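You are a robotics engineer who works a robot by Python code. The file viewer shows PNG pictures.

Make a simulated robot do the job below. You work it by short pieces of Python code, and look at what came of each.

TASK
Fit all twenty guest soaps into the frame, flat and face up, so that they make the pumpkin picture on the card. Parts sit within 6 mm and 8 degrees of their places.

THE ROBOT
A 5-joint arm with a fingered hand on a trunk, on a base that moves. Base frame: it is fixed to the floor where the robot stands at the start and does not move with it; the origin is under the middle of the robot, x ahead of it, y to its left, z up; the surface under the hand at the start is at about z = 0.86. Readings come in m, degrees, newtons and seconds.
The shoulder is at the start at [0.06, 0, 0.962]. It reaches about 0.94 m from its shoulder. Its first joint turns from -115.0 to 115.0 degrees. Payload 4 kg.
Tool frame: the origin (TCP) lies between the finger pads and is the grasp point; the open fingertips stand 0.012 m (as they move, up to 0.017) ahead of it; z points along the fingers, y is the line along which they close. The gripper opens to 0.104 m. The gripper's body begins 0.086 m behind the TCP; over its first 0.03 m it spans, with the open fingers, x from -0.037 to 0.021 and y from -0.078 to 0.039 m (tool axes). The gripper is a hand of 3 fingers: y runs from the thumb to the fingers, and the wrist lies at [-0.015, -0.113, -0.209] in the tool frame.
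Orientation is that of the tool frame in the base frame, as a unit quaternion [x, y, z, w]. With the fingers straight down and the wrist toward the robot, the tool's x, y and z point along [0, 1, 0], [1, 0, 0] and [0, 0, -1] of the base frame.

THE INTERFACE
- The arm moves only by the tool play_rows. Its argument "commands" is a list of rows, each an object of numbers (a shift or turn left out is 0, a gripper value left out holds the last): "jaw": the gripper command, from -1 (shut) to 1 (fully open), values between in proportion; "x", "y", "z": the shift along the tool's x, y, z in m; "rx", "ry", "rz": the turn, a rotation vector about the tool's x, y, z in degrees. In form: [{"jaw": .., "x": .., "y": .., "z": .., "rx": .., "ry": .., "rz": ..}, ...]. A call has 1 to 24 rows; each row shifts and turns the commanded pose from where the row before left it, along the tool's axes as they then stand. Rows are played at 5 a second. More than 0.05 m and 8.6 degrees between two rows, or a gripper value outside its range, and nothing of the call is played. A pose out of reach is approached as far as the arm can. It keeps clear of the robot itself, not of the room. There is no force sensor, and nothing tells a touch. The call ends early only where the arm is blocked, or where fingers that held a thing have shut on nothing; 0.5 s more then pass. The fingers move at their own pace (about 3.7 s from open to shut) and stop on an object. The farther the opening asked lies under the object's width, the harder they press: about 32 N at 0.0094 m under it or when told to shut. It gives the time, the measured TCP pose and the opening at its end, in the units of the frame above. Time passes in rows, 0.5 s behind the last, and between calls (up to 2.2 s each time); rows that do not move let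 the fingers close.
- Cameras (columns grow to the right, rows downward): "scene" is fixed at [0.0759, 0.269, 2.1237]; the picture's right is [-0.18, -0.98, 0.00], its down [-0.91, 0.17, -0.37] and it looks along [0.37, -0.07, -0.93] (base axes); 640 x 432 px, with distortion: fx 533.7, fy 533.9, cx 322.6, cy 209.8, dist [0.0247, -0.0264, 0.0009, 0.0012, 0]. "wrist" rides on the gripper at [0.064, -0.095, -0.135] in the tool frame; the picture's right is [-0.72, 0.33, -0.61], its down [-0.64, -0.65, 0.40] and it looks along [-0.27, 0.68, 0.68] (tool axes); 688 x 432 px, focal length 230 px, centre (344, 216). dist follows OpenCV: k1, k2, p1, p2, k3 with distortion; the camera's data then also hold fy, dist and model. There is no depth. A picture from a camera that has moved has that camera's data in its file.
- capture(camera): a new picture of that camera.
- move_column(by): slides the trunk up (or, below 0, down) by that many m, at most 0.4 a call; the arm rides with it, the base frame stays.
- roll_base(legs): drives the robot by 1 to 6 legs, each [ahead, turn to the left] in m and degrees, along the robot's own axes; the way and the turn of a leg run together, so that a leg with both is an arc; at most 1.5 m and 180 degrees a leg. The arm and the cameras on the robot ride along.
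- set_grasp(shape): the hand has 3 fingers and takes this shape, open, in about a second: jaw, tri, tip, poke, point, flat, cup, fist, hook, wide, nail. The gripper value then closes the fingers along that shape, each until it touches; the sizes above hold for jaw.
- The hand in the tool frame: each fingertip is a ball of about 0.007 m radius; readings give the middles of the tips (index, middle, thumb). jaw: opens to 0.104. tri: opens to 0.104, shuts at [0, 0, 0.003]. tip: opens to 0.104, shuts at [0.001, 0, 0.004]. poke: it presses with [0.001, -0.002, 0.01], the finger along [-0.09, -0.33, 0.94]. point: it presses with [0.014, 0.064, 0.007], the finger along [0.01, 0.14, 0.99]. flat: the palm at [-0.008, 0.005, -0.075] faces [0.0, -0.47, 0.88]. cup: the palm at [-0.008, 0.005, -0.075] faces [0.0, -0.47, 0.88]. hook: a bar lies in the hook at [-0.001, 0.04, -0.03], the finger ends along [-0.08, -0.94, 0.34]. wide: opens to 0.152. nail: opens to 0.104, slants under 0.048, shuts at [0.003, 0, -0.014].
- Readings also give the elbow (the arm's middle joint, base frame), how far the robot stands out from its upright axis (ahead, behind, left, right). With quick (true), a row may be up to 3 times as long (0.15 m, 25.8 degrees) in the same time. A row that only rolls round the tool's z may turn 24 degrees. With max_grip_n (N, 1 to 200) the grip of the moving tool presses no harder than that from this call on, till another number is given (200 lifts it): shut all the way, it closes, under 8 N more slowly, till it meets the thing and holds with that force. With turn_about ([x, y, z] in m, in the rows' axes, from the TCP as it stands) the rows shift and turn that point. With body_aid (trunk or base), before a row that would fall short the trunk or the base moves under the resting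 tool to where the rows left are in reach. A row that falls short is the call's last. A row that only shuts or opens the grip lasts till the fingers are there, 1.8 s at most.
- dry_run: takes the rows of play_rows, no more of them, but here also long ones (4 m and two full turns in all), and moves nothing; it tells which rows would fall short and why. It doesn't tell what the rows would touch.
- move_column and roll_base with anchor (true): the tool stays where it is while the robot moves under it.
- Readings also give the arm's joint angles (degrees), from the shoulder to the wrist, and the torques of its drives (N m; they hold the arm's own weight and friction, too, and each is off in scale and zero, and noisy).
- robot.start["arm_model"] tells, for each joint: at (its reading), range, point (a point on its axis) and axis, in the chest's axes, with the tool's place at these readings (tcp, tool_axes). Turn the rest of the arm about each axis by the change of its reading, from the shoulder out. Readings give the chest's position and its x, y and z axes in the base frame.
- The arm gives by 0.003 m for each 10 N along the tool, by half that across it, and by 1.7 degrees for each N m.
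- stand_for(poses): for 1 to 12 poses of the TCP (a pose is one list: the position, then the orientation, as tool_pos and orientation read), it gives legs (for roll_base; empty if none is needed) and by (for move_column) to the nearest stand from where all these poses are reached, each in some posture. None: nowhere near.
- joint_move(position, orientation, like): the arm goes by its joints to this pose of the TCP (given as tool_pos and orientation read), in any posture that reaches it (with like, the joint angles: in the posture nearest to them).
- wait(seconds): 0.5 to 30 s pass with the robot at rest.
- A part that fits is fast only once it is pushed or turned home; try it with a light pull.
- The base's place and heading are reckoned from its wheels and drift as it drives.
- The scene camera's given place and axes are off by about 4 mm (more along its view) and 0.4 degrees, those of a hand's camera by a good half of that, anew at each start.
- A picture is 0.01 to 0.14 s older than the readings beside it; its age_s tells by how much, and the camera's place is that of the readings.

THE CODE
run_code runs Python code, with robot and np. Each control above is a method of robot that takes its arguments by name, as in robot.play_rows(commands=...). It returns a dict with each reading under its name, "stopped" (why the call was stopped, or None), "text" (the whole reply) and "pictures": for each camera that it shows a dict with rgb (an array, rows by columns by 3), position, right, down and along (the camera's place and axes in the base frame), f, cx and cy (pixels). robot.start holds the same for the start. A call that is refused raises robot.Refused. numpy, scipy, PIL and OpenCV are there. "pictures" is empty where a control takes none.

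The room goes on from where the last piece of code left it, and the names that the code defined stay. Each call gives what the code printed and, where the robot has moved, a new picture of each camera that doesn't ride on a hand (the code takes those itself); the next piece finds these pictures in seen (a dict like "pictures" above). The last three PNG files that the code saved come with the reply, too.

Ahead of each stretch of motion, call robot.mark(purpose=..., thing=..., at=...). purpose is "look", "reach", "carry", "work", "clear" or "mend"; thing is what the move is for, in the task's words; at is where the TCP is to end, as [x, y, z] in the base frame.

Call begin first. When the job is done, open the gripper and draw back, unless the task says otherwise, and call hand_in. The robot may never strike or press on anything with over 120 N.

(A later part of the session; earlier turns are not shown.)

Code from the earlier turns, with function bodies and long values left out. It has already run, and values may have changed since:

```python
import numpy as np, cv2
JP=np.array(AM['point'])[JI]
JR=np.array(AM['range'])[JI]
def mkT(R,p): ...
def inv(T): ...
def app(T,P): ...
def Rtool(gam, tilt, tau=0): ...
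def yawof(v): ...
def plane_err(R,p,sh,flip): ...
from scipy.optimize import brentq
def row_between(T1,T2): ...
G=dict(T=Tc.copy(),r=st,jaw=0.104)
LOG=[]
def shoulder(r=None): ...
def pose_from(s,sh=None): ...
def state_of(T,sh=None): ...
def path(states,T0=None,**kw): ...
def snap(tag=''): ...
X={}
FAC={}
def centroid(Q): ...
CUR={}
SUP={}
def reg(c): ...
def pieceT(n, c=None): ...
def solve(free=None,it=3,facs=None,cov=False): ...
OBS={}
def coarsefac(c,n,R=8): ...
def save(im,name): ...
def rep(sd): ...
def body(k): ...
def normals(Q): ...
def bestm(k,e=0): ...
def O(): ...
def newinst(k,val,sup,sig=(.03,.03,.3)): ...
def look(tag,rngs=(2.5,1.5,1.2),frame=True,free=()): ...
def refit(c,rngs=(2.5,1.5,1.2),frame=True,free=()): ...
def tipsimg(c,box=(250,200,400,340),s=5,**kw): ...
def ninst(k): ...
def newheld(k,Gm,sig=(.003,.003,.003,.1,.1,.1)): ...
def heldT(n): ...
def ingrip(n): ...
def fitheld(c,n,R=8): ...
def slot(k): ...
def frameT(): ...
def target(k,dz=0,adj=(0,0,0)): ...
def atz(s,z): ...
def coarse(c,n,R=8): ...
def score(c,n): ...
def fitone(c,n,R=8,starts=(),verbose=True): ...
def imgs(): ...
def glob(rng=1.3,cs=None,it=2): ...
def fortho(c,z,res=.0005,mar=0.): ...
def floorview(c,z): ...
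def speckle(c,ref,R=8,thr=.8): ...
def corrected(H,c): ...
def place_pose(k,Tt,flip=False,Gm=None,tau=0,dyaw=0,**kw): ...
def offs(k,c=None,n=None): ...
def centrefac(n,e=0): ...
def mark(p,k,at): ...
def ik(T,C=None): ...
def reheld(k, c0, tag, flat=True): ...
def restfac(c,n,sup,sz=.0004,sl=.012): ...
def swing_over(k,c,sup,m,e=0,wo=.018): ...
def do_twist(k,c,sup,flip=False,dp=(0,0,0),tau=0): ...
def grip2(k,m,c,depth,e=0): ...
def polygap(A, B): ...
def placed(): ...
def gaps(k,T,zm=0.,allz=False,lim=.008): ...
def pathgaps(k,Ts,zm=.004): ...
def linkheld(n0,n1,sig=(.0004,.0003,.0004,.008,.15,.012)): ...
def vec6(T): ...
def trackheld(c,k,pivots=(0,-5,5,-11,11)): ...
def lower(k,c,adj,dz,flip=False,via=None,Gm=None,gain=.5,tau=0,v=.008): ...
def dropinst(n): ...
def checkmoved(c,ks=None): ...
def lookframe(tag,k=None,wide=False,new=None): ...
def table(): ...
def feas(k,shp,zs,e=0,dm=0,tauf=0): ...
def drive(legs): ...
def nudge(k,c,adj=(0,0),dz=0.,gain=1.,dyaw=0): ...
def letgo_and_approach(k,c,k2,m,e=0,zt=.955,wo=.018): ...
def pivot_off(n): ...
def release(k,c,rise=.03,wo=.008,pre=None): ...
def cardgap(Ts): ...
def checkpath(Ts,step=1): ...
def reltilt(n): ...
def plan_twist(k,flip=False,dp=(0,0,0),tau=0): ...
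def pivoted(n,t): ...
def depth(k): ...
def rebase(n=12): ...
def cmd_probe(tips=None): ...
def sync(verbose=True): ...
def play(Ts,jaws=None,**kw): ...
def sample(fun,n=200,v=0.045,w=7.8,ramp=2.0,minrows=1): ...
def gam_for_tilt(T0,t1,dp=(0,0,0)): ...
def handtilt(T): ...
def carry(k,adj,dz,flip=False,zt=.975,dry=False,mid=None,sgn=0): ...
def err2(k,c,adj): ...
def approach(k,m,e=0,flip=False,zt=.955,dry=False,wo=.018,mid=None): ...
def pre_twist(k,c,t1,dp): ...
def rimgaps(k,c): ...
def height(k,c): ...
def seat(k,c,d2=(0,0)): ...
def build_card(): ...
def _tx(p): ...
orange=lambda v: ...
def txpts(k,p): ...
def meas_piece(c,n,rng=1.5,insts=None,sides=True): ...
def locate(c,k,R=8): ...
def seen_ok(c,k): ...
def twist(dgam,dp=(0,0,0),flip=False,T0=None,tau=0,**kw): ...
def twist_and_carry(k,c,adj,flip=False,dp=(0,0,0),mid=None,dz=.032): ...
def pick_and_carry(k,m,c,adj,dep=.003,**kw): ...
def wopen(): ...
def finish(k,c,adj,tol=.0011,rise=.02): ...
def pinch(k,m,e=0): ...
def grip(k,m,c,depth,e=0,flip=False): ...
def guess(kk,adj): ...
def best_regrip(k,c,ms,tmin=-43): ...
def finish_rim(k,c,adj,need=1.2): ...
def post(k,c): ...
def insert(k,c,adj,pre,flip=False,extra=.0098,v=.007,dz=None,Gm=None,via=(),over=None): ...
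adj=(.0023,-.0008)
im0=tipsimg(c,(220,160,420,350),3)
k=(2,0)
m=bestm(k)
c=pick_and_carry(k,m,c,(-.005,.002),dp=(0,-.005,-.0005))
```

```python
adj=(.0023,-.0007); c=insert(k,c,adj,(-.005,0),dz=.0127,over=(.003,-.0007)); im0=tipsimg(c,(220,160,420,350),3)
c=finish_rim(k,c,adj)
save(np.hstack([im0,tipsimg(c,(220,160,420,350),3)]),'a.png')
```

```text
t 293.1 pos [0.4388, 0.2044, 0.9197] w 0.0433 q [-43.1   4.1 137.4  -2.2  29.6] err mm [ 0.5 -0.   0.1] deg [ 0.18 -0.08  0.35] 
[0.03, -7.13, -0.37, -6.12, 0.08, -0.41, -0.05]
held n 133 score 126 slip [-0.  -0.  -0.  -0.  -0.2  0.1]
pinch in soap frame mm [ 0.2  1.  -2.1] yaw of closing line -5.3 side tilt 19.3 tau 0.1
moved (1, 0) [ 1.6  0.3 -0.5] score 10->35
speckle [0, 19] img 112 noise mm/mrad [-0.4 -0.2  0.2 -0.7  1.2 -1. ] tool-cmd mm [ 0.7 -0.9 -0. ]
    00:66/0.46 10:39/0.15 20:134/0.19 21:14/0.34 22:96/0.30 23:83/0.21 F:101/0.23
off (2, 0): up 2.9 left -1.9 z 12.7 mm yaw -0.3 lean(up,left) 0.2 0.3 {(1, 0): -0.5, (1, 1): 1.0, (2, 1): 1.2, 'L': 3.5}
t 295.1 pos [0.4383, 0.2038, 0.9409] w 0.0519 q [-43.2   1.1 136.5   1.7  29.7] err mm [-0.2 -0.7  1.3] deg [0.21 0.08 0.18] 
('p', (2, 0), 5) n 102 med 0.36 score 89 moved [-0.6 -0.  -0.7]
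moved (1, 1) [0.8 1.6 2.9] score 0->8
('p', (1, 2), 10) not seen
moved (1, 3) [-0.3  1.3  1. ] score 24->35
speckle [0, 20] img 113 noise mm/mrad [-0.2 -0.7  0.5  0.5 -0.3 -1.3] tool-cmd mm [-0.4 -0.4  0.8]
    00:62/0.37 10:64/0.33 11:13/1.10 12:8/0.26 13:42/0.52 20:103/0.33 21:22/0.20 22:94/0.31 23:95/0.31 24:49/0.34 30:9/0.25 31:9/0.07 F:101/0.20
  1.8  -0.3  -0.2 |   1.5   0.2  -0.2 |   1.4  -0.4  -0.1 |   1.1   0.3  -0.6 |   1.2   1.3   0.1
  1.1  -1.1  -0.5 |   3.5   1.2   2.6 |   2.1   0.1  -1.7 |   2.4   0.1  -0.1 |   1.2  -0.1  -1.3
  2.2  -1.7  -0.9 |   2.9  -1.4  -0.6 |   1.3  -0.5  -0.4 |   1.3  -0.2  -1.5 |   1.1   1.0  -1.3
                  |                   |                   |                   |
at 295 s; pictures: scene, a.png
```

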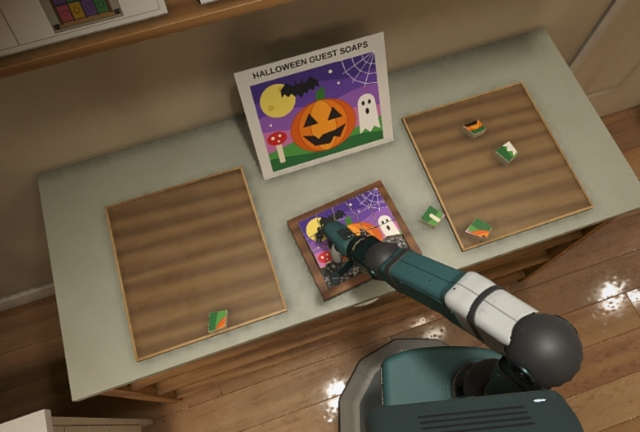

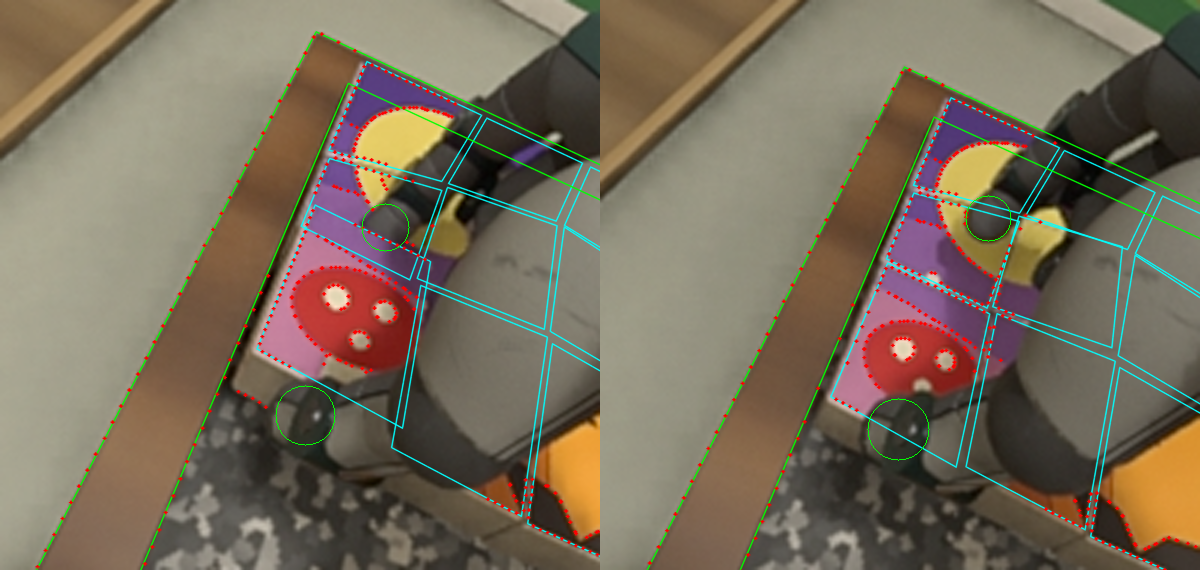

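```python
def checkmoved(c,ks=None):
    for kk in (placed() if ks is None else ks):
        n0=c['cur'][kk]
        if meas_piece(c,n0,3)<20: meas_piece(c,n0,1.2); continue
        meas_piece(c,n0,1.2); s0=score(c,n0); n=newinst(kk,X[n0],SUP[n0],(.0015,.0015,.04)); c['cur'][kk]=n
        fitone(c,n,5,verbose=False); s1=score(c,n); d=(X[n]-X[n0])*[1e3,1e3,57]
        if s1>max(22,s0*1.12+4) and (np.hypot(*d[:2])>.45 or abs(d[2])>1.2):
            FAC.pop((c['i'],n0),None); OBS.pop((c['i'],n0),None); print('moved',kk,d.round(1),'score %.0f->%.0f'%(s0,s1))
        else: dropinst(n); CUR[kk]=c['cur'][kk]=n0
n_bad=CUR[1,1]; dropinst(n_bad); CUR[1,1]=c['cur'][1,1]=LOG[-2]['cur'][1,1]
k=(3,2); m=bestm(k); c=approach(k,m); save(tipsimg(c,(160,120,440,360),3),'a.png'); assert seen_ok(c,k)
c=pick_and_carry(k,m,c,(-.003,0),dep=.0035,dp=(0,0,-.0005)); post(k,c)
```

```text
tilt -26.1 w 0.0357 rows 15 card 0.104 [  5.3  34.2  91.7   9.9 -39.1]
t 298.4 pos [0.7262, -0.2511, 0.9174] w 0.0532 q [  5.1  34.7  91.   10.3 -38.9] err mm [ 3.3  0.5 -1.7] deg [ 0.17  0.28 -0.06] 
img 114 noise mm/mrad [-0.1 -0.1 -0.4 -1.2  2.   1.8] tool-cmd mm [ 3.6  0.4 -2.3]
    32:136/0.19 34:74/0.23
score 126 of 136
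t 300.9 pos [0.7228, -0.252, 0.8896] w 0.0294 q [  5.3  36.7  92.5   6.7 -39. ] err mm [ 0.1  0.4 -2. ] deg [ 0.17  0.13 -0.05] 
w 0.0357 [[-0.0001, 0.0212, 0.0035], [-0.0078, -0.0044, -0.0527], [-0.0002, -0.0256, 0.0026]]
img 115 noise mm/mrad [-0.3  0.4 -1.   0.6  1.1 -0.4] tool-cmd mm [ 0.3  1.1 -0.8]
    34:63/0.54
('g', (3, 2), 1) n 115 med 0.25 score 104 moved [-1.9  0.6 -0.1 -0.4  0.3  0.2]
pinch in soap frame mm [ 1.6 -1.3 -4.3] yaw of closing line -0.9 side tilt -25.4 tau -0.1
Traceback (most recent call last):
  File "code92", line 13, in <module>
    c=pick_and_carry(k,m,c,(-.003,0),dep=.0035,dp=(0,0,-.0005)); post(k,c)
  File "code79", line 13, in pick_and_carry
    c=grip2(k,m,c,dep); G['c']=c; return twist_and_carry(k,c,adj,**kw)
  File "code29", line 16, in grip2
    assert abs(G['r']['gripper_width']+.002-pinch(k,m,e)[1])<.0028; return c
           ^^^^^^^^^^^^^^^^^^^^^^^^^^^^^^^^^^^^^^^^^^^^^^^^^^^^^^^
AssertionError
at 301 s; pictures: scene, a.png
```

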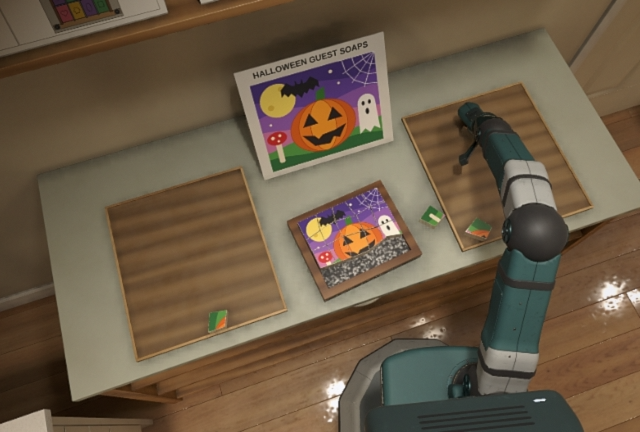

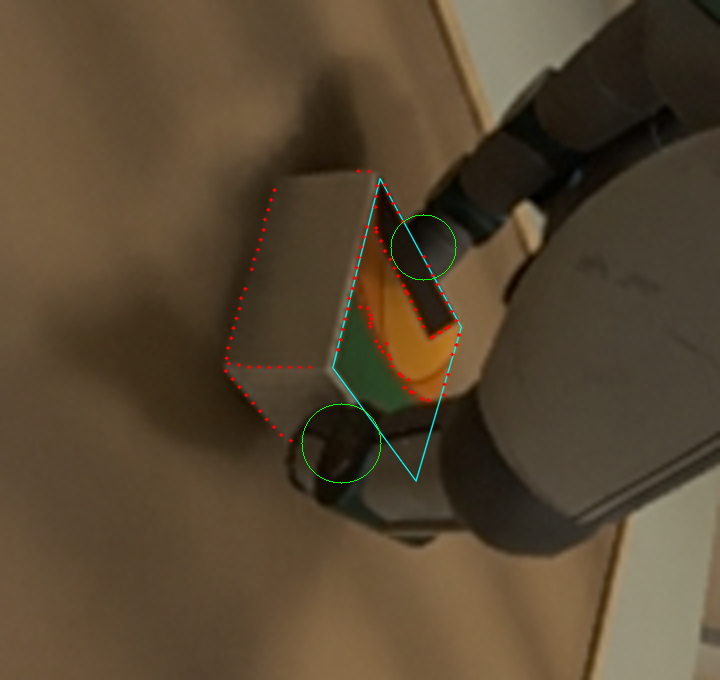

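```python
def grip2(k,m,c,depth,e=0):
    sup=SUP[CUR[k]]; c=grip(k,m,c,depth,e); restfac(c,CUR[k],sup); G['sup']=sup
    G['im0']=tipsimg(c,(240,180,420,350),4); save(G['im0'],'a.png'); t=G['r']['fingertips']
    assert abs(t[0][1]-t[2][1]-.012-pinch(k,m,e)[1])<.003; return c
c=twist_and_carry(k,LOG[-1],(-.003,0),dp=(0,0,-.0005)); post(k,c)
```

```text
place tilt 6.6 to 15.1 swivel -52.9 [-33.1  -5.8 147.    1.3  10.9] (0, True)
t 303.7 pos [0.7226, -0.2562, 0.8907] w 0.0297 q [ 8.9 37.6 90.2 12.8 24. ] err mm [ 0.2 -1.1 -0.4] deg [ 0.26 -0.16 -0.07] 
[0.69, -14.02, -0.39, -7.02, 0.05, -0.27, -0.1]
img 116 noise mm/mrad [-0.3 -0.  -0.2  0.5 -0.7 -0.1] tool-cmd mm [ 0.9 -1.7  0.1]
    34:191/0.25
('g', (3, 2), 2) n 110 med 0.30 score 100 moved [-0.3  1.3  0.9  2.6  0.7  1.2]
pinch in soap frame mm [ 1.8 -2.9 -5.1] yaw of closing line -2.1 side tilt 12.4 tau -0.8
soap at [ 0.7205 -0.2618  0.8926] up dir -36.2 lean 2.8
pinch in soap frame mm [ 1.6 -2.9 -4.8] yaw of closing line -2.1 side tilt 12.5 tau -0.8
more swivel 3.0
tilt 8.1 lean 0.8
3 15 8.4 {} card 0.132
t 307.8 pos [0.4116, 0.1043, 0.9351] w 0.0297 q [-33.7  -9.4 146.1   5.6  13.2] err mm [ 0.6 -1.1 -1.4] deg [ 0.04 -0.12  0.11] 
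held n 119 score 105 slip [ 0.1 -0.1 -0.   0.2  5.7 -0.2]
pinch in soap frame mm [ 1.7 -3.  -4.8] yaw of closing line -2.3 side tilt 6.8 tau -1.0
speckle [0, 0] img 117 noise mm/mrad [-0.5 -0.2  0.3 -0.7  0.2 -1. ] tool-cmd mm [ 0.6 -1.6 -1.4]
    00:75/0.37 01:82/0.20 02:90/0.45 03:21/0.21 10:69/0.28 11:90/0.38 12:69/0.56 20:153/0.39 21:116/0.45 22:54/0.60 30:100/0.35 32:119/0.25 33:18/0.40 F:153/0.19
off (3, 2): up -2.8 left -1.3 z 30.4 mm yaw 0.2 lean(up,left) 1.0 -1.4 {(2, 1): 7.1, (2, 2): 5.5, (2, 3): 6.7, 'D': -1.5}
[-0.61, -4.04, -0.25, -6.38, 0.05, -0.39, 0.0]
off (3, 2): up -3.0 left -1.3 z 30.7 mm yaw 0.2 lean(up,left) 1.1 -1.3 {(2, 1): 7.3, (2, 2): 5.8, (2, 3): 6.9, 'D': -1.7}
pivot off -2.8 centroid [-0. -1.]
  1.9  -0.3  -0.2 |   1.5   0.2  -0.2 |   1.4  -0.4  -0.1 |   1.1   0.3  -0.6 |   1.2   1.3   0.1
  1.3  -1.2  -0.5 |   2.3  -0.3  -0.3 |   2.1   0.1  -1.6 |   2.5   0.0  -0.1 |   1.2  -0.1  -1.3
  2.2  -1.6  -0.5 |   2.9  -1.4  -0.6 |   1.3  -0.5  -0.4 |   1.3  -0.3  -1.5 |   1.1   1.0  -1.3
                  |                   |                   |                   |
at 308 s; pictures: scene, a.png
```

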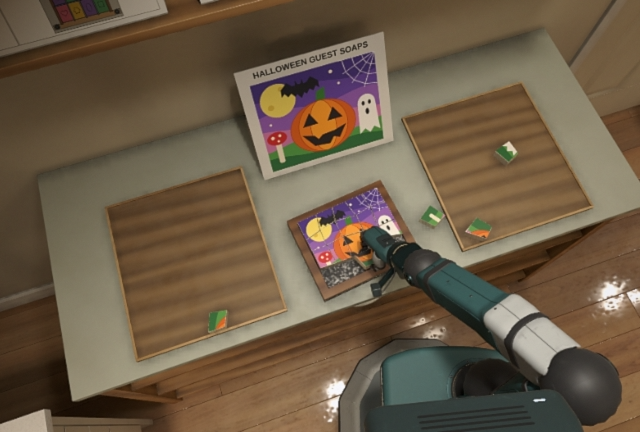

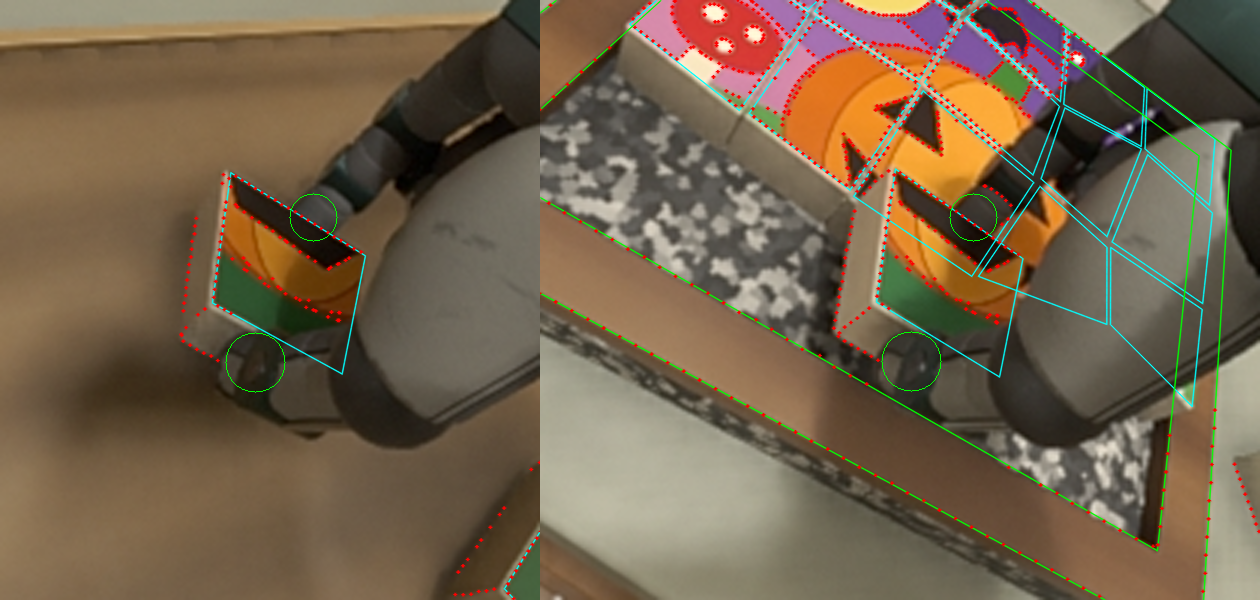

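```python
adj=(.0013,.0007); dz=depth(k)+.0098
H1=place_pose(k,target(k,.022,(-.001,.0007,0)))[0]; H2=place_pose(k,target(k,dz,(*adj,0)))[0]
print(ik(H1),ik(H2)); d=robot.dry_run(commands=[row_between(G['T'],H1),row_between(H1,H2)]); print(d['text'])
if 'every row' in d['text']:
    JR[2,1]=147.6
    c=insert(k,c,adj,(-.001,.0007)); JR[2,1]=147; im0=tipsimg(c,(220,160,420,350),3)
    c=finish_rim(k,c,adj,need=1.5)
    save(np.hstack([im0,tipsimg(c,(220,160,420,350),3)]),'a.png')
```

```text
(array([-33.84058849,  -7.79204901, 146.49610327,   3.50479737,  13.50776521]), 0, True) (array([-33.79532252,  -6.24250243, 146.5643228 ,   1.89370254,  13.45043733]), 0, True)
every row is in reach
fingertips at the last pose, as now bent (base frame): [[0.436, 0.112, 0.914], [0.415, 0.091, 0.972], [0.39, 0.102, 0.916]]
t 309.1 pos [0.4145, 0.1064, 0.9192] w 0.0297 q [-33.8  -6.3 146.5   2.2  13.3] err mm [-0.9 -0.4  0.3] deg [ 0.06 -0.19 -0.07] 
[0.16, -4.39, -0.29, -6.12, 0.03, -0.46, -0.03]
held n 112 score 102 slip [-0.  -0.  -0.1  0.1 -0.2  0.1]
pinch in soap frame mm [ 1.9 -3.  -5.1] yaw of closing line -2.2 side tilt 7.0 tau -1.2
speckle [0, 0] img 118 noise mm/mrad [ 0.2  0.4 -0.3 -1.7  1.2 -0.5] tool-cmd mm [-0.6 -0.6  0.5]
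    00:77/0.53 01:83/0.35 02:89/0.34 03:21/0.23 10:72/0.36 11:88/0.37 12:71/0.49 20:158/0.41 21:121/0.34 22:47/0.56 30:94/0.37 32:112/0.25 F:162/0.20
off (3, 2): up 0.5 left 0.2 z 15.5 mm yaw 0.0 lean(up,left) 1.1 -1.2 {(2, 1): 3.8, (2, 2): 2.4, (2, 3): 3.5, 'D': 1.8}
t 311.1 pos [0.4164, 0.1072, 0.9376] w 0.0403 q [-33.8  -9.  145.    6.3  13.3] err mm [ 1.   0.4 -1.4] deg [ 0.07 -0.19 -0.08] 
('p', (3, 2), 5) n 62 med 0.37 score 53 moved [ 0.3 -2.4 -0.4]
speckle [0, 0] img 119 noise mm/mrad [-0.3 -0.1 -0.5 -0.2  1.4 -0.3] tool-cmd mm [ 0.6  0.1 -0.7]
    00:75/0.36 01:83/0.36 02:87/0.45 03:14/0.73 10:71/0.35 11:88/0.43 12:67/0.67 20:139/0.36 21:114/0.36 22:104/0.66 23:21/0.44 30:100/0.36 32:62/0.36 F:152/0.20
  1.9  -0.3  -0.2 |   1.5   0.2  -0.2 |   1.4  -0.4  -0.1 |   1.1   0.3  -0.6 |   1.2   1.3   0.1
  1.3  -1.2  -0.7 |   2.3  -0.2  -0.4 |   2.0   0.1  -1.6 |   2.5   0.0  -0.1 |   1.2  -0.1  -1.3
  2.2  -1.5  -0.2 |   2.9  -1.4  -0.6 |   1.3  -0.5  -0.4 |   1.3  -0.3  -1.4 |   1.1   1.0  -1.3
                  |                   |   0.2  -2.2  -0.3 |                   |
at 311 s; pictures: scene, a.png
```

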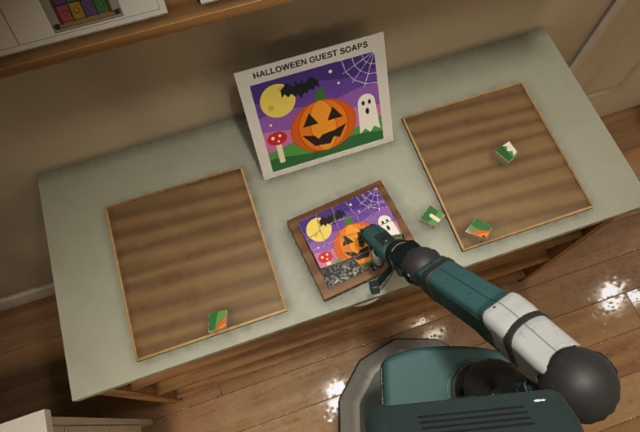

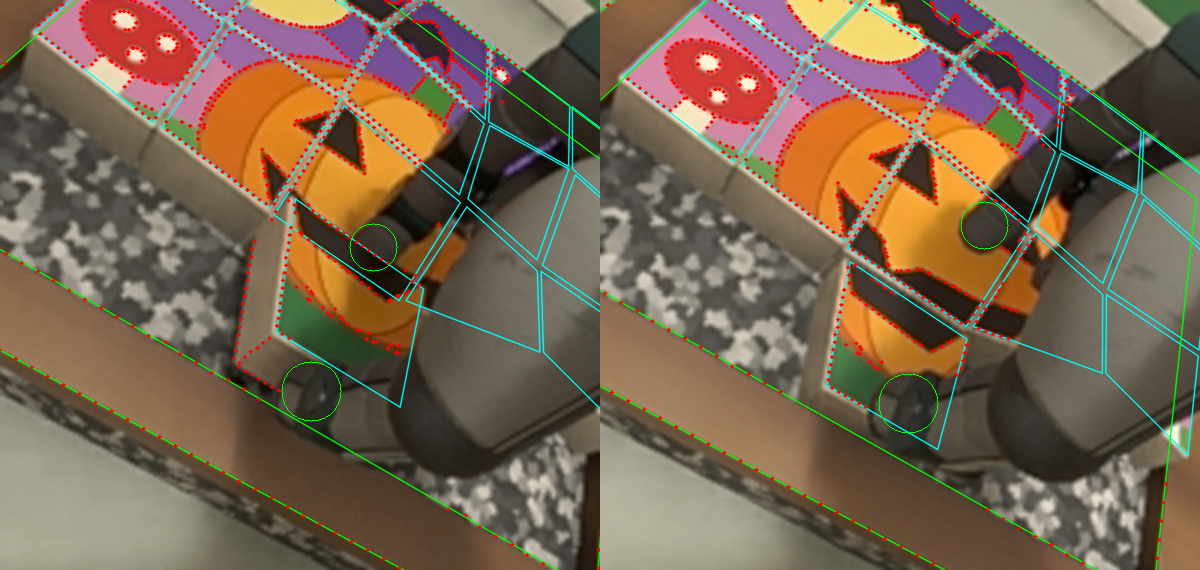

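```python
sh0=app(inv(O()),shoulder())[:2]; hd=np.radians(G['r']['robot x, y, heading'][2]); I4=np.eye(4)
for bk in (0,.02,.035,.05):
    shp=sh0-bk*np.array([np.cos(hd),np.sin(hd)]); C=mkT(np.eye(3),np.r_[shp,1.031]-JP[1]); print(bk,shp.round(3))
    for k_,dm in (((3,3),8),((3,4),0),((3,1),0),((3,0),0)):
        s_=feas(k_,shp,1.031,dm=dm); p=pieceT(CUR[k_])[:3,3]; b=yawof(p[:2]-shp)
        t1=float(s_.split('pick tilt')[1].split()[0]); t2=float(s_.split('place tilt')[1].split()[0]); qs=[]
        for t in (t1,t2+np.sign(t2-t1)*11):
            g=brentq(lambda x:plane_err(Rtool(x,t),p,shp,False),b-70,b+70); qs.append(round(ik(mkT(Rtool(g,t),p),C)[0][2],1))
        print('  ',s_,'elbow',qs)
```

```text
0 [ 0.08  -0.069]
   (3, 3) psi  -11 F pick tilt    6 r 0.284 | place tilt   -7 r 0.497 q6   92 q7  169 True elbow [np.float64(146.2), np.float64(147.3)]
   (3, 4) psi  -40   pick tilt   34 r 0.442 | place tilt    2 r 0.278 q6    8 q7    4 True elbow [np.float64(113.9), np.float64(100.8)]
   (3, 1) psi   15 F pick tilt  -11 r 0.488 | place tilt   22 r 0.535 q6   98 q7 -147 True elbow [np.float64(104.6), np.float64(116.5)]
   (3, 0) psi   42 F pick tilt  -38 r 0.262 | place tilt   29 r 0.565 q6  103 q7 -137 True elbow [np.float64(148.8), np.float64(152.6)]
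0.02 [ 0.06  -0.065]
   (3, 3) psi  -11 F pick tilt    6 r 0.302 | place tilt   -8 r 0.514 q6   93 q7  167 True elbow [np.float64(142.7), np.float64(144.2)]
   (3, 4) psi  -41   pick tilt   35 r 0.459 | place tilt    1 r 0.296 q6    8 q7    2 True elbow [np.float64(110.2), np.float64(96.4)]
   (3, 1) psi   16 F pick tilt  -13 r 0.492 | place tilt   19 r 0.546 q6   98 q7 -150 True elbow [np.float64(103.7), np.float64(113.8)]
   (3, 0) psi   42 F pick tilt  -38 r 0.280 | place tilt   26 r 0.573 q6  103 q7 -141 True elbow [np.float64(145.3), np.float64(148.0)]
0.035 [ 0.045 -0.063]
   (3, 3) psi  -12 F pick tilt    7 r 0.316 | place tilt   -9 r 0.527 q6   95 q7  165 True elbow [np.float64(140.3), np.float64(141.9)]
   (3, 4) psi  -41   pick tilt   35 r 0.473 | place tilt    1 r 0.309 q6    8 q7    2 True elbow [np.float64(107.0), np.float64(92.8)]
   (3, 1) psi   18 F pick tilt  -14 r 0.496 | place tilt   18 r 0.554 q6   99 q7 -152 True elbow [np.float64(102.8), np.float64(112.3)]
   (3, 0) psi   42 F pick tilt  -39 r 0.294 | place tilt   24 r 0.580 q6  103 q7 -143 True elbow [np.float64(143.0), np.float64(144.5)]
0.05 [ 0.03 -0.06]
   (3, 3) psi  -12 F pick tilt    7 r 0.330 | place tilt  -10 r 0.541 q6   96 q7  164 True elbow [np.float64(137.6), np.float64(139.5)]
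   (3, 4) psi  -41   pick tilt   36 r 0.486 | place tilt    0 r 0.322 q6    8 q7    1 True elbow [np.float64(104.2), np.float64(89.2)]
   (3, 1) psi   19 F pick tilt  -15 r 0.499 | place tilt   16 r 0.564 q6   99 q7 -154 True elbow [np.float64(102.0), np.float64(110.2)]
   (3, 0) psi   43 F pick tilt  -39 r 0.307 | place tilt   23 r 0.587 q6  104 q7 -145 True elbow [np.float64(140.3), np.float64(141.4)]
at 311 s; pictures: none, as the robot has not moved
```

```python
k=(3,3); mark('reach',k,pieceT(CUR[k])[:3,3])
r=drive([[-0.045,0]]); G['since']=len(LOG); print(X['b',3])
c=reg(snap('driven')); c['cur']=dict(CUR)
cf=[z[0] for z in (coarsefac(c,n,8) for n in c['cur'].values()) if z and z[2]<.25]; print(len(cf)); solve([('b',3)],2,cf); solve([('b',3)],3,[(f[0],f[1],True) for f in cf])
refit(c,(3,2,1.5,1.2)); print(X['b',3]); table()
m=bestm(k)+180+6; print(feas(k,app(inv(O()),shoulder())[:2],1.031,dm=6))
c=approach(k,m); save(tipsimg(c,(160,120,440,360),3),'a.png'); print(seen_ok(c,k))
```

```text
t: 312.2
tool_pos: [0.3716, 0.117, 0.938]
orientation: [0.619, 0.782, 0.045, -0.055]
gripper_width: 0.0403
shape: tip
fingertips: [[-0.0001, 0.0294, 0.0045], [-0.0086, -0.0042, -0.047], [0.0002, -0.0286, 0.0032]]
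joint angles: [-33.9, -9.0, 0.0, 145.1, 0.0, 6.2, 13.4]
joint torques: [0.2, -4.29, -0.38, -6.18, 0.05, -0.39, -0.07]
elbow: [0.0232, -0.0691, 1.3729]
trunk travel left (down, up): [-0.544, 0.446]
robot x, y, heading: [-0.0189, -0.0467, -9.8]
stands out: [0.411, 0.286, 0.326, 0.326]
chest position: [-0.0219, -0.0487, 1.0312]
chest axes: [[0.9851, -0.172, 0.0007], [0.172, 0.9851, -0.0001], [-0.0007, 0.0002, 1.0]]
[0.37166667 0.11575    0.938     ]
[-0.00150295 -0.00237282 -0.00945736]
6
img 120 noise mm/mrad [ 0.1  0.  -0.4 -1.   0.6 -0.2] tool-cmd mm [-0.4  0.4  0.2]
    00:51/0.58 01:65/0.39 02:49/0.51 10:65/0.35 11:79/0.39 12:40/0.48 20:132/0.36 21:97/0.36 22:61/0.71 30:44/0.63 31:36/0.62 32:60/0.37 33:59/0.53 F:99/0.40
[-0.00102435 -0.00418672 -0.00714062]
  1.9  -0.3  -0.2 |   1.5   0.2  -0.1 |   1.4  -0.4  -0.1 |   1.1   0.3  -0.6 |   1.2   1.3   0.1
  1.3  -1.2  -0.7 |   2.3  -0.2  -0.4 |   1.9   0.1  -1.5 |   2.5   0.0  -0.1 |   1.2  -0.1  -1.3
  2.3  -1.5  -0.2 |   2.9  -1.4  -0.6 |   1.3  -0.5  -0.4 |   1.3  -0.3  -1.4 |   1.1   1.0  -1.3
                  |                   |   0.3  -2.2  -0.2 |                   |                  
(3, 3) psi  -14 F pick tilt    8 r 0.321 | place tilt   -7 r 0.535 q6   95 q7  168 True
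tilt 8.4 w 0.0416 rows 10 card 0.281 [ 10.1   1.9 137.6   2.7  13.8]
t 314.7 pos [0.4496, -0.1827, 0.9208] w 0.0583 q [ 10.1   2.2 136.8   3.3  13.7] err mm [2.9 1.3 1.5] deg [ 0.13 -0.    0.02] 
img 121 noise mm/mrad [-0.3  0.   0.7 -2.1 -0.4  1.3] tool-cmd mm [ 3.5 -0.1  1.5]
    30:162/0.20 33:95/0.36 34:63/0.37 F:63/0.49
score 78 of 95
True
at 315 s; pictures: scene, a.png
```

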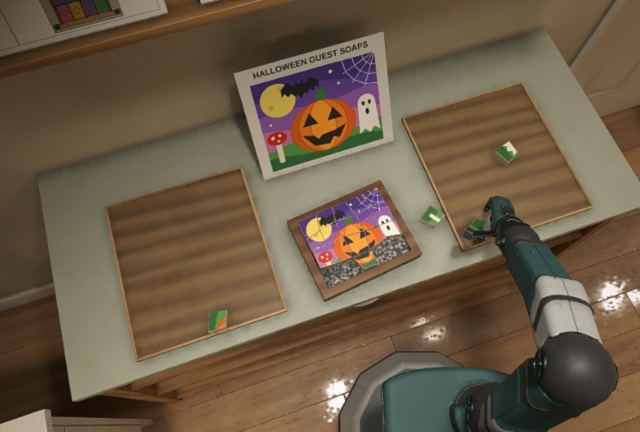

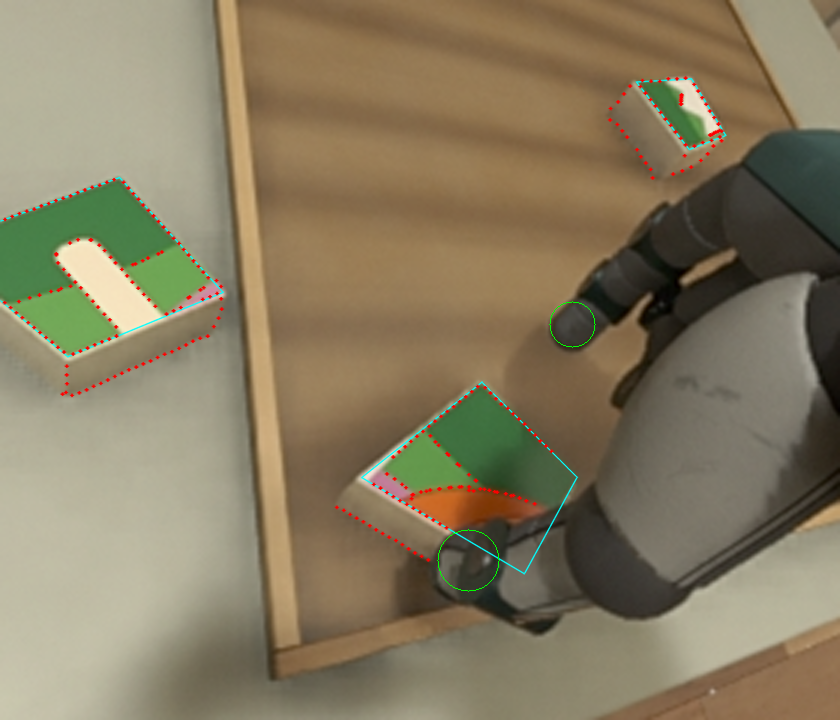

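```python
sd=glob(cs=LOG[-2:]); print(X['b',3])
c=pick_and_carry(k,m,c,(-.003,-.006),dep=.0038,flip=True,dp=(.014,-.003,-.0005),dz=.036); post(k,c)
```

```text
[-0.00111304 -0.00390996 -0.00806896]
t 317.0 pos [0.4464, -0.1853, 0.8915] w 0.0405 q [ 10.3   6.2 138.7  -2.6  13.5] err mm [-0.3 -0.8 -0. ] deg [-0.05  0.05 -0.12] 
w 0.0417 [[-0.0009, 0.0262, 0.0031], [-0.0084, -0.0041, -0.0508], [0.0, -0.0275, 0.0031]]
img 122 noise mm/mrad [ 0.2 -0.2  0.  -0.7 -0.8  3.4] tool-cmd mm [ 0.2  0.1 -0.6]
    30:190/0.22 34:68/0.35 F:24/0.30
('g', (3, 3), 1) n 95 med 0.21 score 84 moved [-0.3  0.6 -0.2 -0.1 -0.1  0.7]
pinch in soap frame mm [-1.7 -0.8 -3.9] yaw of closing line -167.8 side tilt 8.1 tau -0.1
place tilt -7.3 to -15.8 swivel 34.2 [-27.9  31.6  93.6  92.4 168. ] (0, True)
t 319.1 pos [0.4626, -0.1864, 0.8912] w 0.0381 q [  6.6   8.  136.1  -4.  -25. ] err mm [ 1.3 -0.2 -0.1] deg [-0.04  0.01  0.11] 
[-0.57, -7.1, -0.45, -5.27, 0.07, -0.38, -0.04]
img 123 noise mm/mrad [ 1.1 -0.2  0.2 -1.  -0.1 -0.4] tool-cmd mm [ 0.9  1.  -0.1]
    30:180/0.21 F:30/0.21
('g', (3, 3), 2) n 127 med 0.23 score 112 moved [ 0.4 -0.9  0.6 -0.1 -0.1  0.3]
pinch in soap frame mm [-2.1  0.  -4.5] yaw of closing line -168.1 side tilt -15.8 tau -0.2
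soap at [ 0.4575 -0.1935  0.8916] up dir 170.8 lean 0.2
pinch in soap frame mm [-2.1 -0.  -4.4] yaw of closing line -168.1 side tilt -15.8 tau -0.2
tilt -7.2 lean 0.3
0 24 9.9 {} card 0.224
t 324.2 pos [0.4229, 0.06, 0.9404] w 0.0371 q [-28.   29.1  93.6  94.8 168.1] err mm [ 0.   1.6 -0.5] deg [-0.01 -0.03 -0.23] 
held n 123 score 110 slip [ 0.6 -0.2  0.2 -0.3 -6.4  0.3]
pinch in soap frame mm [-2.4  0.5 -4.2] yaw of closing line -167.8 side tilt -9.4 tau 0.2
moved (1, 2) [-0.7 -0.2 -0.2] score 42->54
speckle [0, 0] img 124 noise mm/mrad [-0.4 -0.5  0.2  0.5  1.5  1.9] tool-cmd mm [-0.3  0.8 -0.9]
    03:16/0.83 04:127/0.26 12:58/0.16 13:144/0.35 14:180/0.69 20:58/0.46 21:113/0.56 22:146/0.33 23:95/0.70 24:91/0.40 30:176/0.20 32:31/0.24 33:123/0.24 F:138/0.42
off (3, 3): up -2.4 left -6.2 z 34.9 mm yaw -0.1 lean(up,left) -0.3 2.3 {(2, 3): 6.2, (2, 4): 3.8, (3, 2): 5.8, 'D': -0.7}
[-0.58, -11.49, -0.43, -6.18, 0.05, 0.67, -0.02]
off (3, 3): up -2.2 left -6.2 z 35.1 mm yaw -0.1 lean(up,left) -0.3 2.3 {(2, 3): 6.0, (2, 4): 3.7, (3, 2): 5.9, 'D': -0.5}
pivot off -0.2 centroid [ 0.  -0.4]
  2.0  -0.3  -0.1 |   1.6   0.2  -0.1 |   1.4  -0.4  -0.1 |   1.1   0.3  -0.6 |   1.2   1.3  -0.0
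  1.3  -1.2  -0.7 |   2.3  -0.2  -0.4 |   1.2   0.0  -1.7 |   2.4  -0.0  -0.3 |   1.3  -0.1  -1.3
  2.2  -1.5  -0.2 |   2.8  -1.4  -0.6 |   1.3  -0.5  -0.4 |   1.3  -0.3  -1.5 |   1.1   1.0  -1.3
                  |                   |   0.2  -2.2  -0.3 |                   |
at 324 s; pictures: scene, a.png
```

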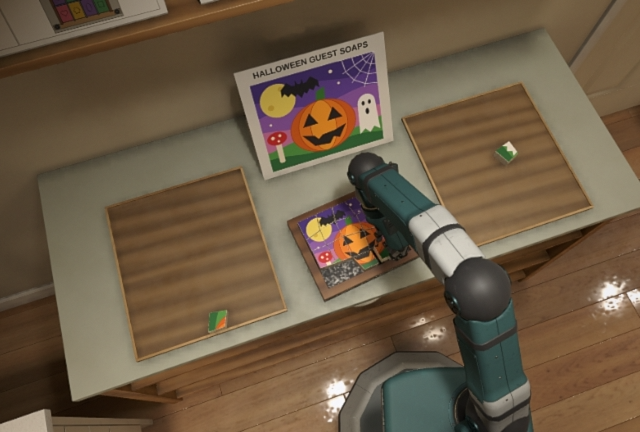

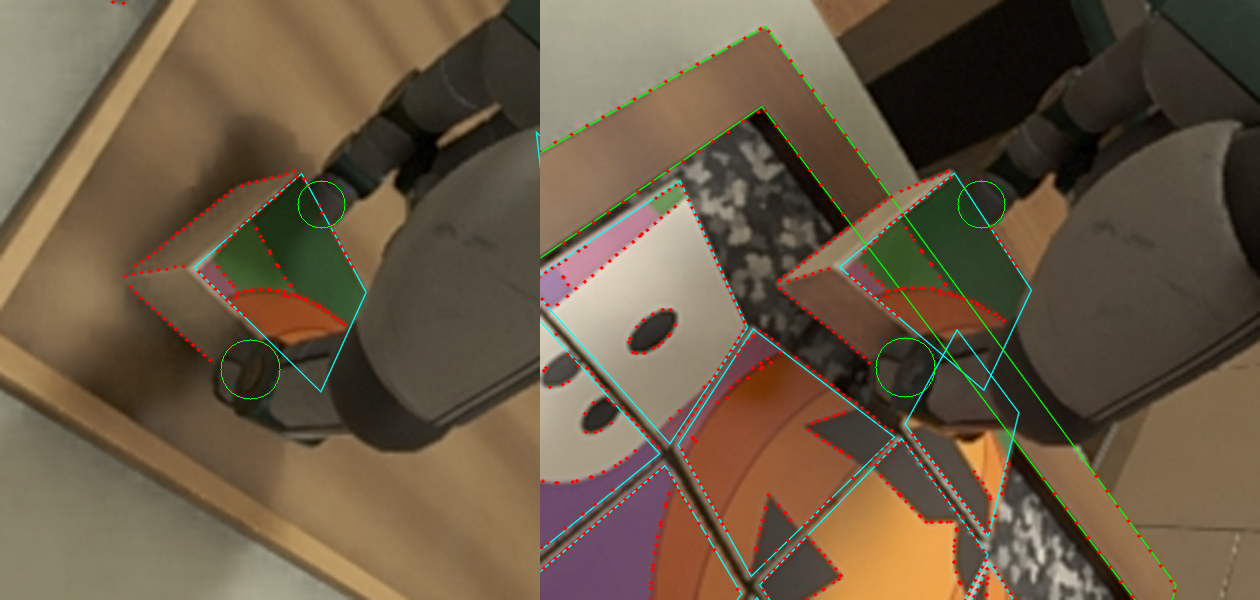

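```python
adj=(.0008,.001); c=insert(k,c,adj,(-.0025,-.005),flip=True,extra=.0102,over=(.001,.0028)); im0=tipsimg(c,(220,160,420,380),3)
c=finish_rim(k,c,adj,need=1.5)
save(np.hstack([im0,tipsimg(c,(220,160,420,380),3)]),'a.png')
```

```text
t 326.4 pos [0.4247, 0.0671, 0.9195] w 0.0371 q [-29.   31.3  93.9  92.2 169.3] err mm [1.1 0.2 0. ] deg [ 0.24  0.1  -0.06] 
[0.02, -12.21, -0.39, -5.47, 0.09, 0.63, -0.04]
held n 108 score 95 slip [ 0.  -0.   0.1  0.2  0.2 -0. ]
pinch in soap frame mm [-2.6  0.5 -4.3] yaw of closing line -167.8 side tilt -9.7 tau 0.0
speckle [0, 0] img 125 noise mm/mrad [-0.  -0.2  0.4 -1.6 -0.3  1.6] tool-cmd mm [ 0.9 -1.  -0.4]
    03:30/0.34 04:125/0.31 12:68/0.17 13:154/0.39 14:201/0.44 20:66/0.37 21:116/0.44 22:130/0.36 23:92/0.52 24:102/0.56 30:187/0.20 32:10/0.36 33:108/0.23 F:134/0.41
off (3, 3): up 1.4 left -0.1 z 14.0 mm yaw -0.0 lean(up,left) -0.7 3.2 {(2, 2): 1.9, (2, 3): 1.0, (2, 4): 1.8, (3, 2): 0.2, 'D': 3.2}
t 328.4 pos [0.4235, 0.0679, 0.9394] w 0.046 q [-29.2  29.5  92.9  94.9 169.5] err mm [0.  0.9 0.1] deg [-0.07  0.28 -0.08] 
('p', (3, 3), 5) n 94 med 0.37 score 80 moved [-1.4  0.5  0.9]
speckle [0, 0] img 126 noise mm/mrad [-0.5 -0.6  0.2  0.9 -0.9  2.1] tool-cmd mm [-0.   0.5  0.4]
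    03:47/0.28 04:143/0.27 12:76/0.25 13:164/0.29 14:214/0.67 20:79/0.54 21:127/0.56 22:127/0.26 23:105/0.63 24:83/0.35 30:181/0.19 32:17/0.40 33:94/0.37 F:139/0.40
  2.0  -0.3  -0.1 |   1.6   0.2  -0.1 |   1.4  -0.4  -0.1 |   1.1   0.3  -0.6 |   1.2   1.3  -0.0
  1.3  -1.2  -0.7 |   2.3  -0.2  -0.4 |   1.2   0.0  -1.7 |   2.4  -0.0  -0.3 |   1.3  -0.1  -1.2
  2.2  -1.5  -0.1 |   2.8  -1.4  -0.7 |   1.3  -0.5  -0.4 |   1.3  -0.3  -1.6 |   1.1   1.0  -1.4
                  |                   |   0.3  -2.1  -0.3 |   0.2   0.8   0.9 |
at 328 s; pictures: scene, a.png
```

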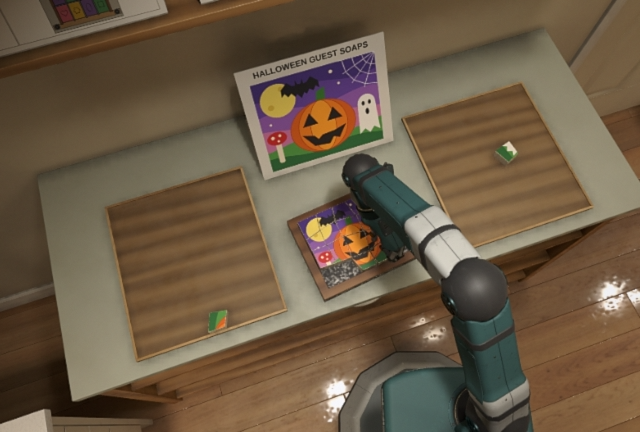

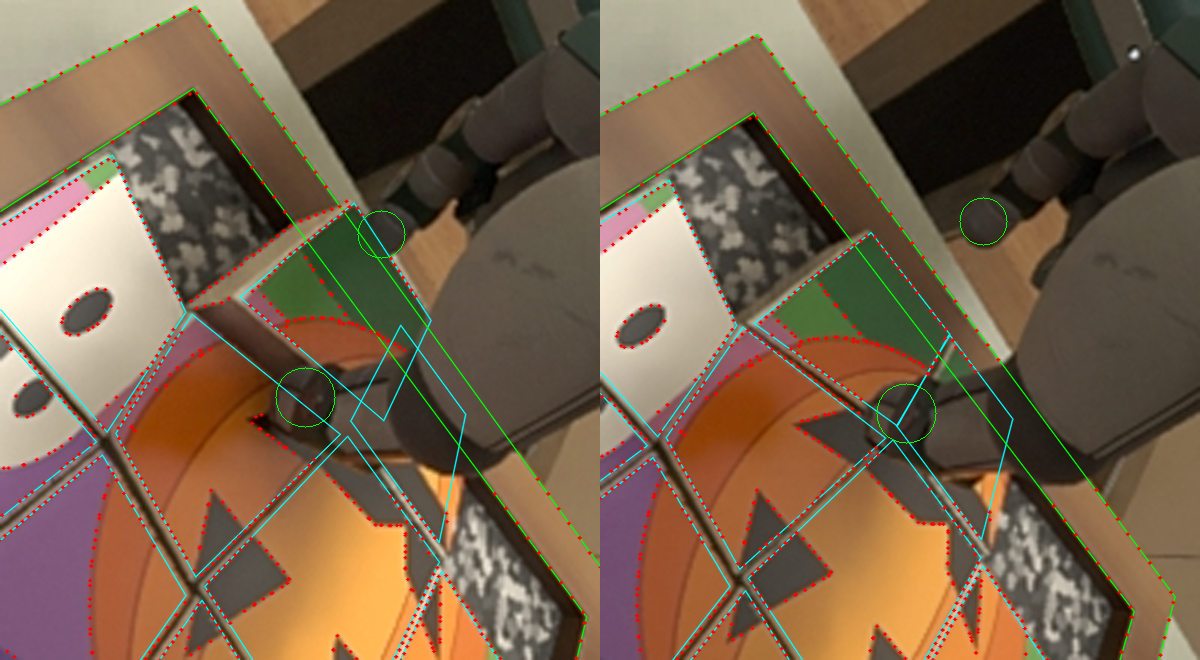

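```python
guess((3,2),(.0003,.0006,0))
k=(3,4); m=bestm(k); c=approach(k,m); save(tipsimg(c,(160,120,440,360),3),'a.png'); assert seen_ok(c,k)
sd=glob(cs=LOG[-1:])
c=pick_and_carry(k,m,c,(-.0025,-.0025),dep=.004,dp=(0,0,-.001)); post(k,c)
```

```text
tilt 35.8 w 0.0437 rows 18 card 0.187 [ 16.6  30.1 105.2  -5.   50.2]
t 332.5 pos [0.6364, -0.3153, 0.9179] w 0.0608 q [ 16.6  30.3 105.   -5.   50. ] err mm [ 0.9  0.3 -0.6] deg [-0.08 -0.22 -0.03] 
img 127 noise mm/mrad [-0.8  0.3 -0.4  0.1 -0.2  0.1] tool-cmd mm [ 1.  -1.6  0.1]
    34:73/0.19
score 70 of 73
t 335.1 pos [0.6359, -0.3169, 0.8895] w 0.0395 q [ 16.7  33.4 105.7  -8.7  50. ] err mm [-0. -2. -1.] deg [-0.12 -0.22  0.02] 
w 0.0437 [[0.0001, 0.0257, 0.0039], [-0.0091, -0.0025, -0.0521], [-0.0005, -0.0291, 0.0032]]
img 128 noise mm/mrad [0. 0. 0. 0. 0. 0.] tool-cmd mm [ 0.2 -2.  -1.3]
    
('g', (3, 4), 1) n 84 med 0.17 score 86 moved [ 1.   0.3 -0.4  0.   0.   0.2]
pinch in soap frame mm [ 0.6 -0.7 -4.9] yaw of closing line -7.3 side tilt 35.7 tau -0.1
place tilt 1.5 to -7.0 swivel 49.9 [-20.    0.1 139.7   3.2   2.4] (0, True)
t 338.0 pos [0.6396, -0.3141, 0.8921] w 0.04 q [ 13.7  36.6  89.8  15.9 -11.8] err mm [ 1.1 -0.9  1.7] deg [-0.03 -0.22 -0.14] 
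[-0.04, -13.44, -0.21, -6.97, 0.08, -0.22, -0.03]
img 129 noise mm/mrad [0. 0. 0. 0. 0. 0.] tool-cmd mm [ 1.1 -0.4  1.4]
    
('g', (3, 4), 2) n 111 med 0.19 score 106 moved [-0.4  1.2  0.7 -3.5  0.4 -1.2]
pinch in soap frame mm [ 1.1 -1.6 -5.8] yaw of closing line -6.1 side tilt -3.6 tau -0.2
soap at [ 0.6346 -0.321   0.8932] up dir -8.8 lean 3.5
pinch in soap frame mm [ 0.9 -1.5 -5.5] yaw of closing line -6.2 side tilt -3.7 tau 0.0
more swivel -3.8
tilt -0.4 lean 0.1
3 14 8.4 {} card 0.204
t 341.7 pos [0.4398, 0.0183, 0.9368] w 0.0398 q [-18.6  -3.  138.4   7.4  -0.7] err mm [ 2.6 -0.2  0.9] deg [-0.12 -0.09 -0.11] 
held n 123 score 116 slip [ 0.2 -0.2 -0.   0.2 -1.1 -0.2]
pinch in soap frame mm [ 1.1 -1.7 -5.5] yaw of closing line -6.3 side tilt -2.5 tau -0.2
moved (3, 2) [-0.   1.  -0.4] score 61->101
speckle [0, 0] img 130 noise mm/mrad [ 0.8 -1.1  0.2 -1.1  1.   1.1] tool-cmd mm [1.5 0.  0.6]
    00:100/0.36 01:105/0.25 02:97/0.23 03:124/0.41 04:195/0.56 10:92/0.24 11:115/0.33 12:110/0.51 13:82/0.55 14:140/0.56 20:187/0.31 21:151/0.37 22:145/0.49 23:97/0.45 24:30/0.53 32:115/0.33 33:125/0.47 34:123/0.22 F:159/0.23
off (3, 4): up -0.9 left -2.3 z 32.9 mm yaw 0.2 lean(up,left) -0.3 -2.2 {(2, 3): 4.2, (2, 4): 2.1, (3, 3): 4.7, 'D': 0.6, 'R': -0.4}
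[-0.61, -5.7, -0.42, -6.3, 0.07, -0.43, 0.01]
off (3, 4): up -1.1 left -2.2 z 33.2 mm yaw 0.2 lean(up,left) -0.1 -2.3 {(2, 3): 4.2, (2, 4): 2.4, (3, 3): 4.6, 'D': 0.3, 'R': -0.3}
pivot off -0.8 centroid [ 0.  -0.1]
  1.9  -0.3  -0.1 |   1.6   0.2  -0.1 |   1.4  -0.4  -0.1 |   1.1   0.4  -0.6 |   1.2   1.3  -0.1
  1.3  -1.1  -0.7 |   2.2  -0.2  -0.5 |   1.2   0.1  -1.7 |   2.4   0.1  -0.3 |   1.3  -0.0  -1.2
  2.2  -1.5  -0.1 |   2.7  -1.3  -0.6 |   1.3  -0.5  -0.4 |   1.3  -0.2  -1.6 |   1.1   1.0  -1.4
                  |                   |   0.6   1.9  -0.4 |   0.2   0.8   0.7 |
at 342 s; pictures: scene, a.png
```

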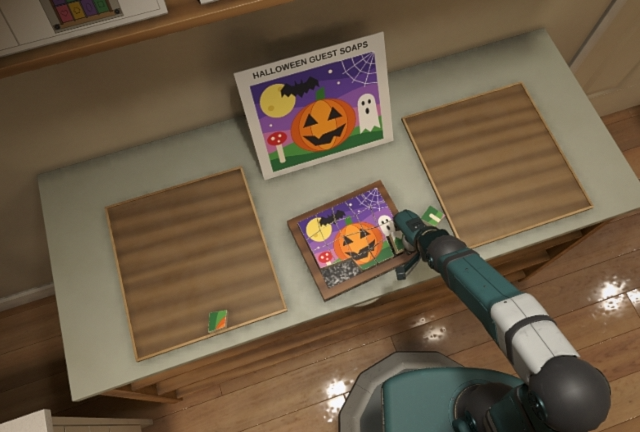

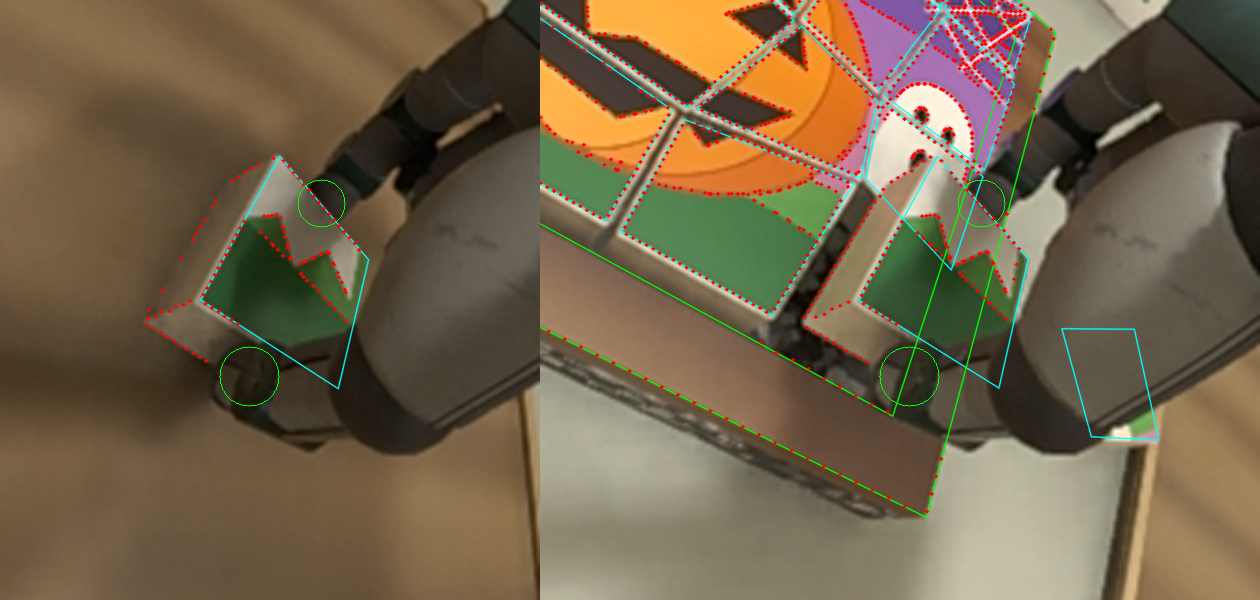

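```python
adj=(.0012,.0016); c=insert(k,c,adj,(-.003,-.002),extra=.0097); im0=tipsimg(c,(220,160,420,380),3)
c=finish_rim(k,c,adj,need=1.8)
save(np.hstack([im0,tipsimg(c,(220,160,420,380),3)]),'a.png')
```

```text
t 343.2 pos [0.4405, 0.0199, 0.9197] w 0.0398 q [-19.   -0.2 139.1   4.   -0.4] err mm [ 0.  -2.6  0.7] deg [-0.07 -0.07 -0.3 ] 
[-0.33, -6.31, -0.37, -6.18, 0.05, -0.36, -0.01]
held n 101 score 95 slip [-0.  -0.  -0.1  0.  -0.1 -0. ]
pinch in soap frame mm [ 1.3 -1.9 -5.9] yaw of closing line -6.3 side tilt -2.5 tau -0.4
speckle [0, 0] img 131 noise mm/mrad [ 0.6 -0.2  0.7 -2.1 -0.2  0.7] tool-cmd mm [ 0.4 -1.1  0.2]
    00:104/0.84 01:110/0.45 02:98/0.35 03:124/0.54 04:187/0.56 10:96/0.34 11:118/0.35 12:108/0.52 13:85/0.53 14:134/0.56 20:192/0.34 21:156/0.36 22:149/0.45 23:101/0.44 24:35/0.36 30:18/0.21 32:119/0.24 33:107/0.24 34:100/0.18 F:158/0.37
off (3, 4): up 1.1 left 0.4 z 15.8 mm yaw 0.3 lean(up,left) -0.1 -2.4 {(2, 3): 1.3, (2, 4): 0.8, (3, 3): 1.8, 'D': 2.5, 'R': 2.3}
t 345.0 pos [0.4387, 0.0221, 0.9393] w 0.05 q [-19.   -3.  137.9   8.2   0. ] err mm [-1.6 -0.4  0.3] deg [0.16 0.03 0.03] 
('p', (3, 4), 5) n 99 med 0.25 score 89 moved [ 0.2 -0.8  0.4]
speckle [0, 0] img 132 noise mm/mrad [-0.3  0.2  0.2 -0.5  0.1  0.3] tool-cmd mm [-0.8 -0.7  0. ]
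    00:101/0.41 01:106/0.37 02:94/0.40 03:123/0.53 04:197/0.55 10:93/0.34 11:113/0.47 12:110/0.51 13:87/0.51 14:138/0.57 20:185/0.36 21:150/0.34 22:144/0.45 23:96/0.48 24:62/0.47 32:112/0.24 33:125/0.34 34:99/0.27 F:158/0.23
  1.9  -0.2  -0.0 |   1.6   0.2  -0.1 |   1.4  -0.4  -0.1 |   1.1   0.3  -0.6 |   1.2   1.3  -0.1
  1.3  -1.1  -0.8 |   2.2  -0.2  -0.6 |   1.3   0.1  -1.6 |   2.4   0.1  -0.3 |   1.3  -0.0  -1.2
  2.2  -1.5  -0.1 |   2.7  -1.3  -0.6 |   1.3  -0.5  -0.4 |   1.3  -0.2  -1.5 |   1.1   1.0  -1.3
                  |                   |   0.6   1.9  -0.4 |   0.2   0.8   0.6 |   1.2  -0.5   0.7
at 345 s; pictures: scene, a.png
```

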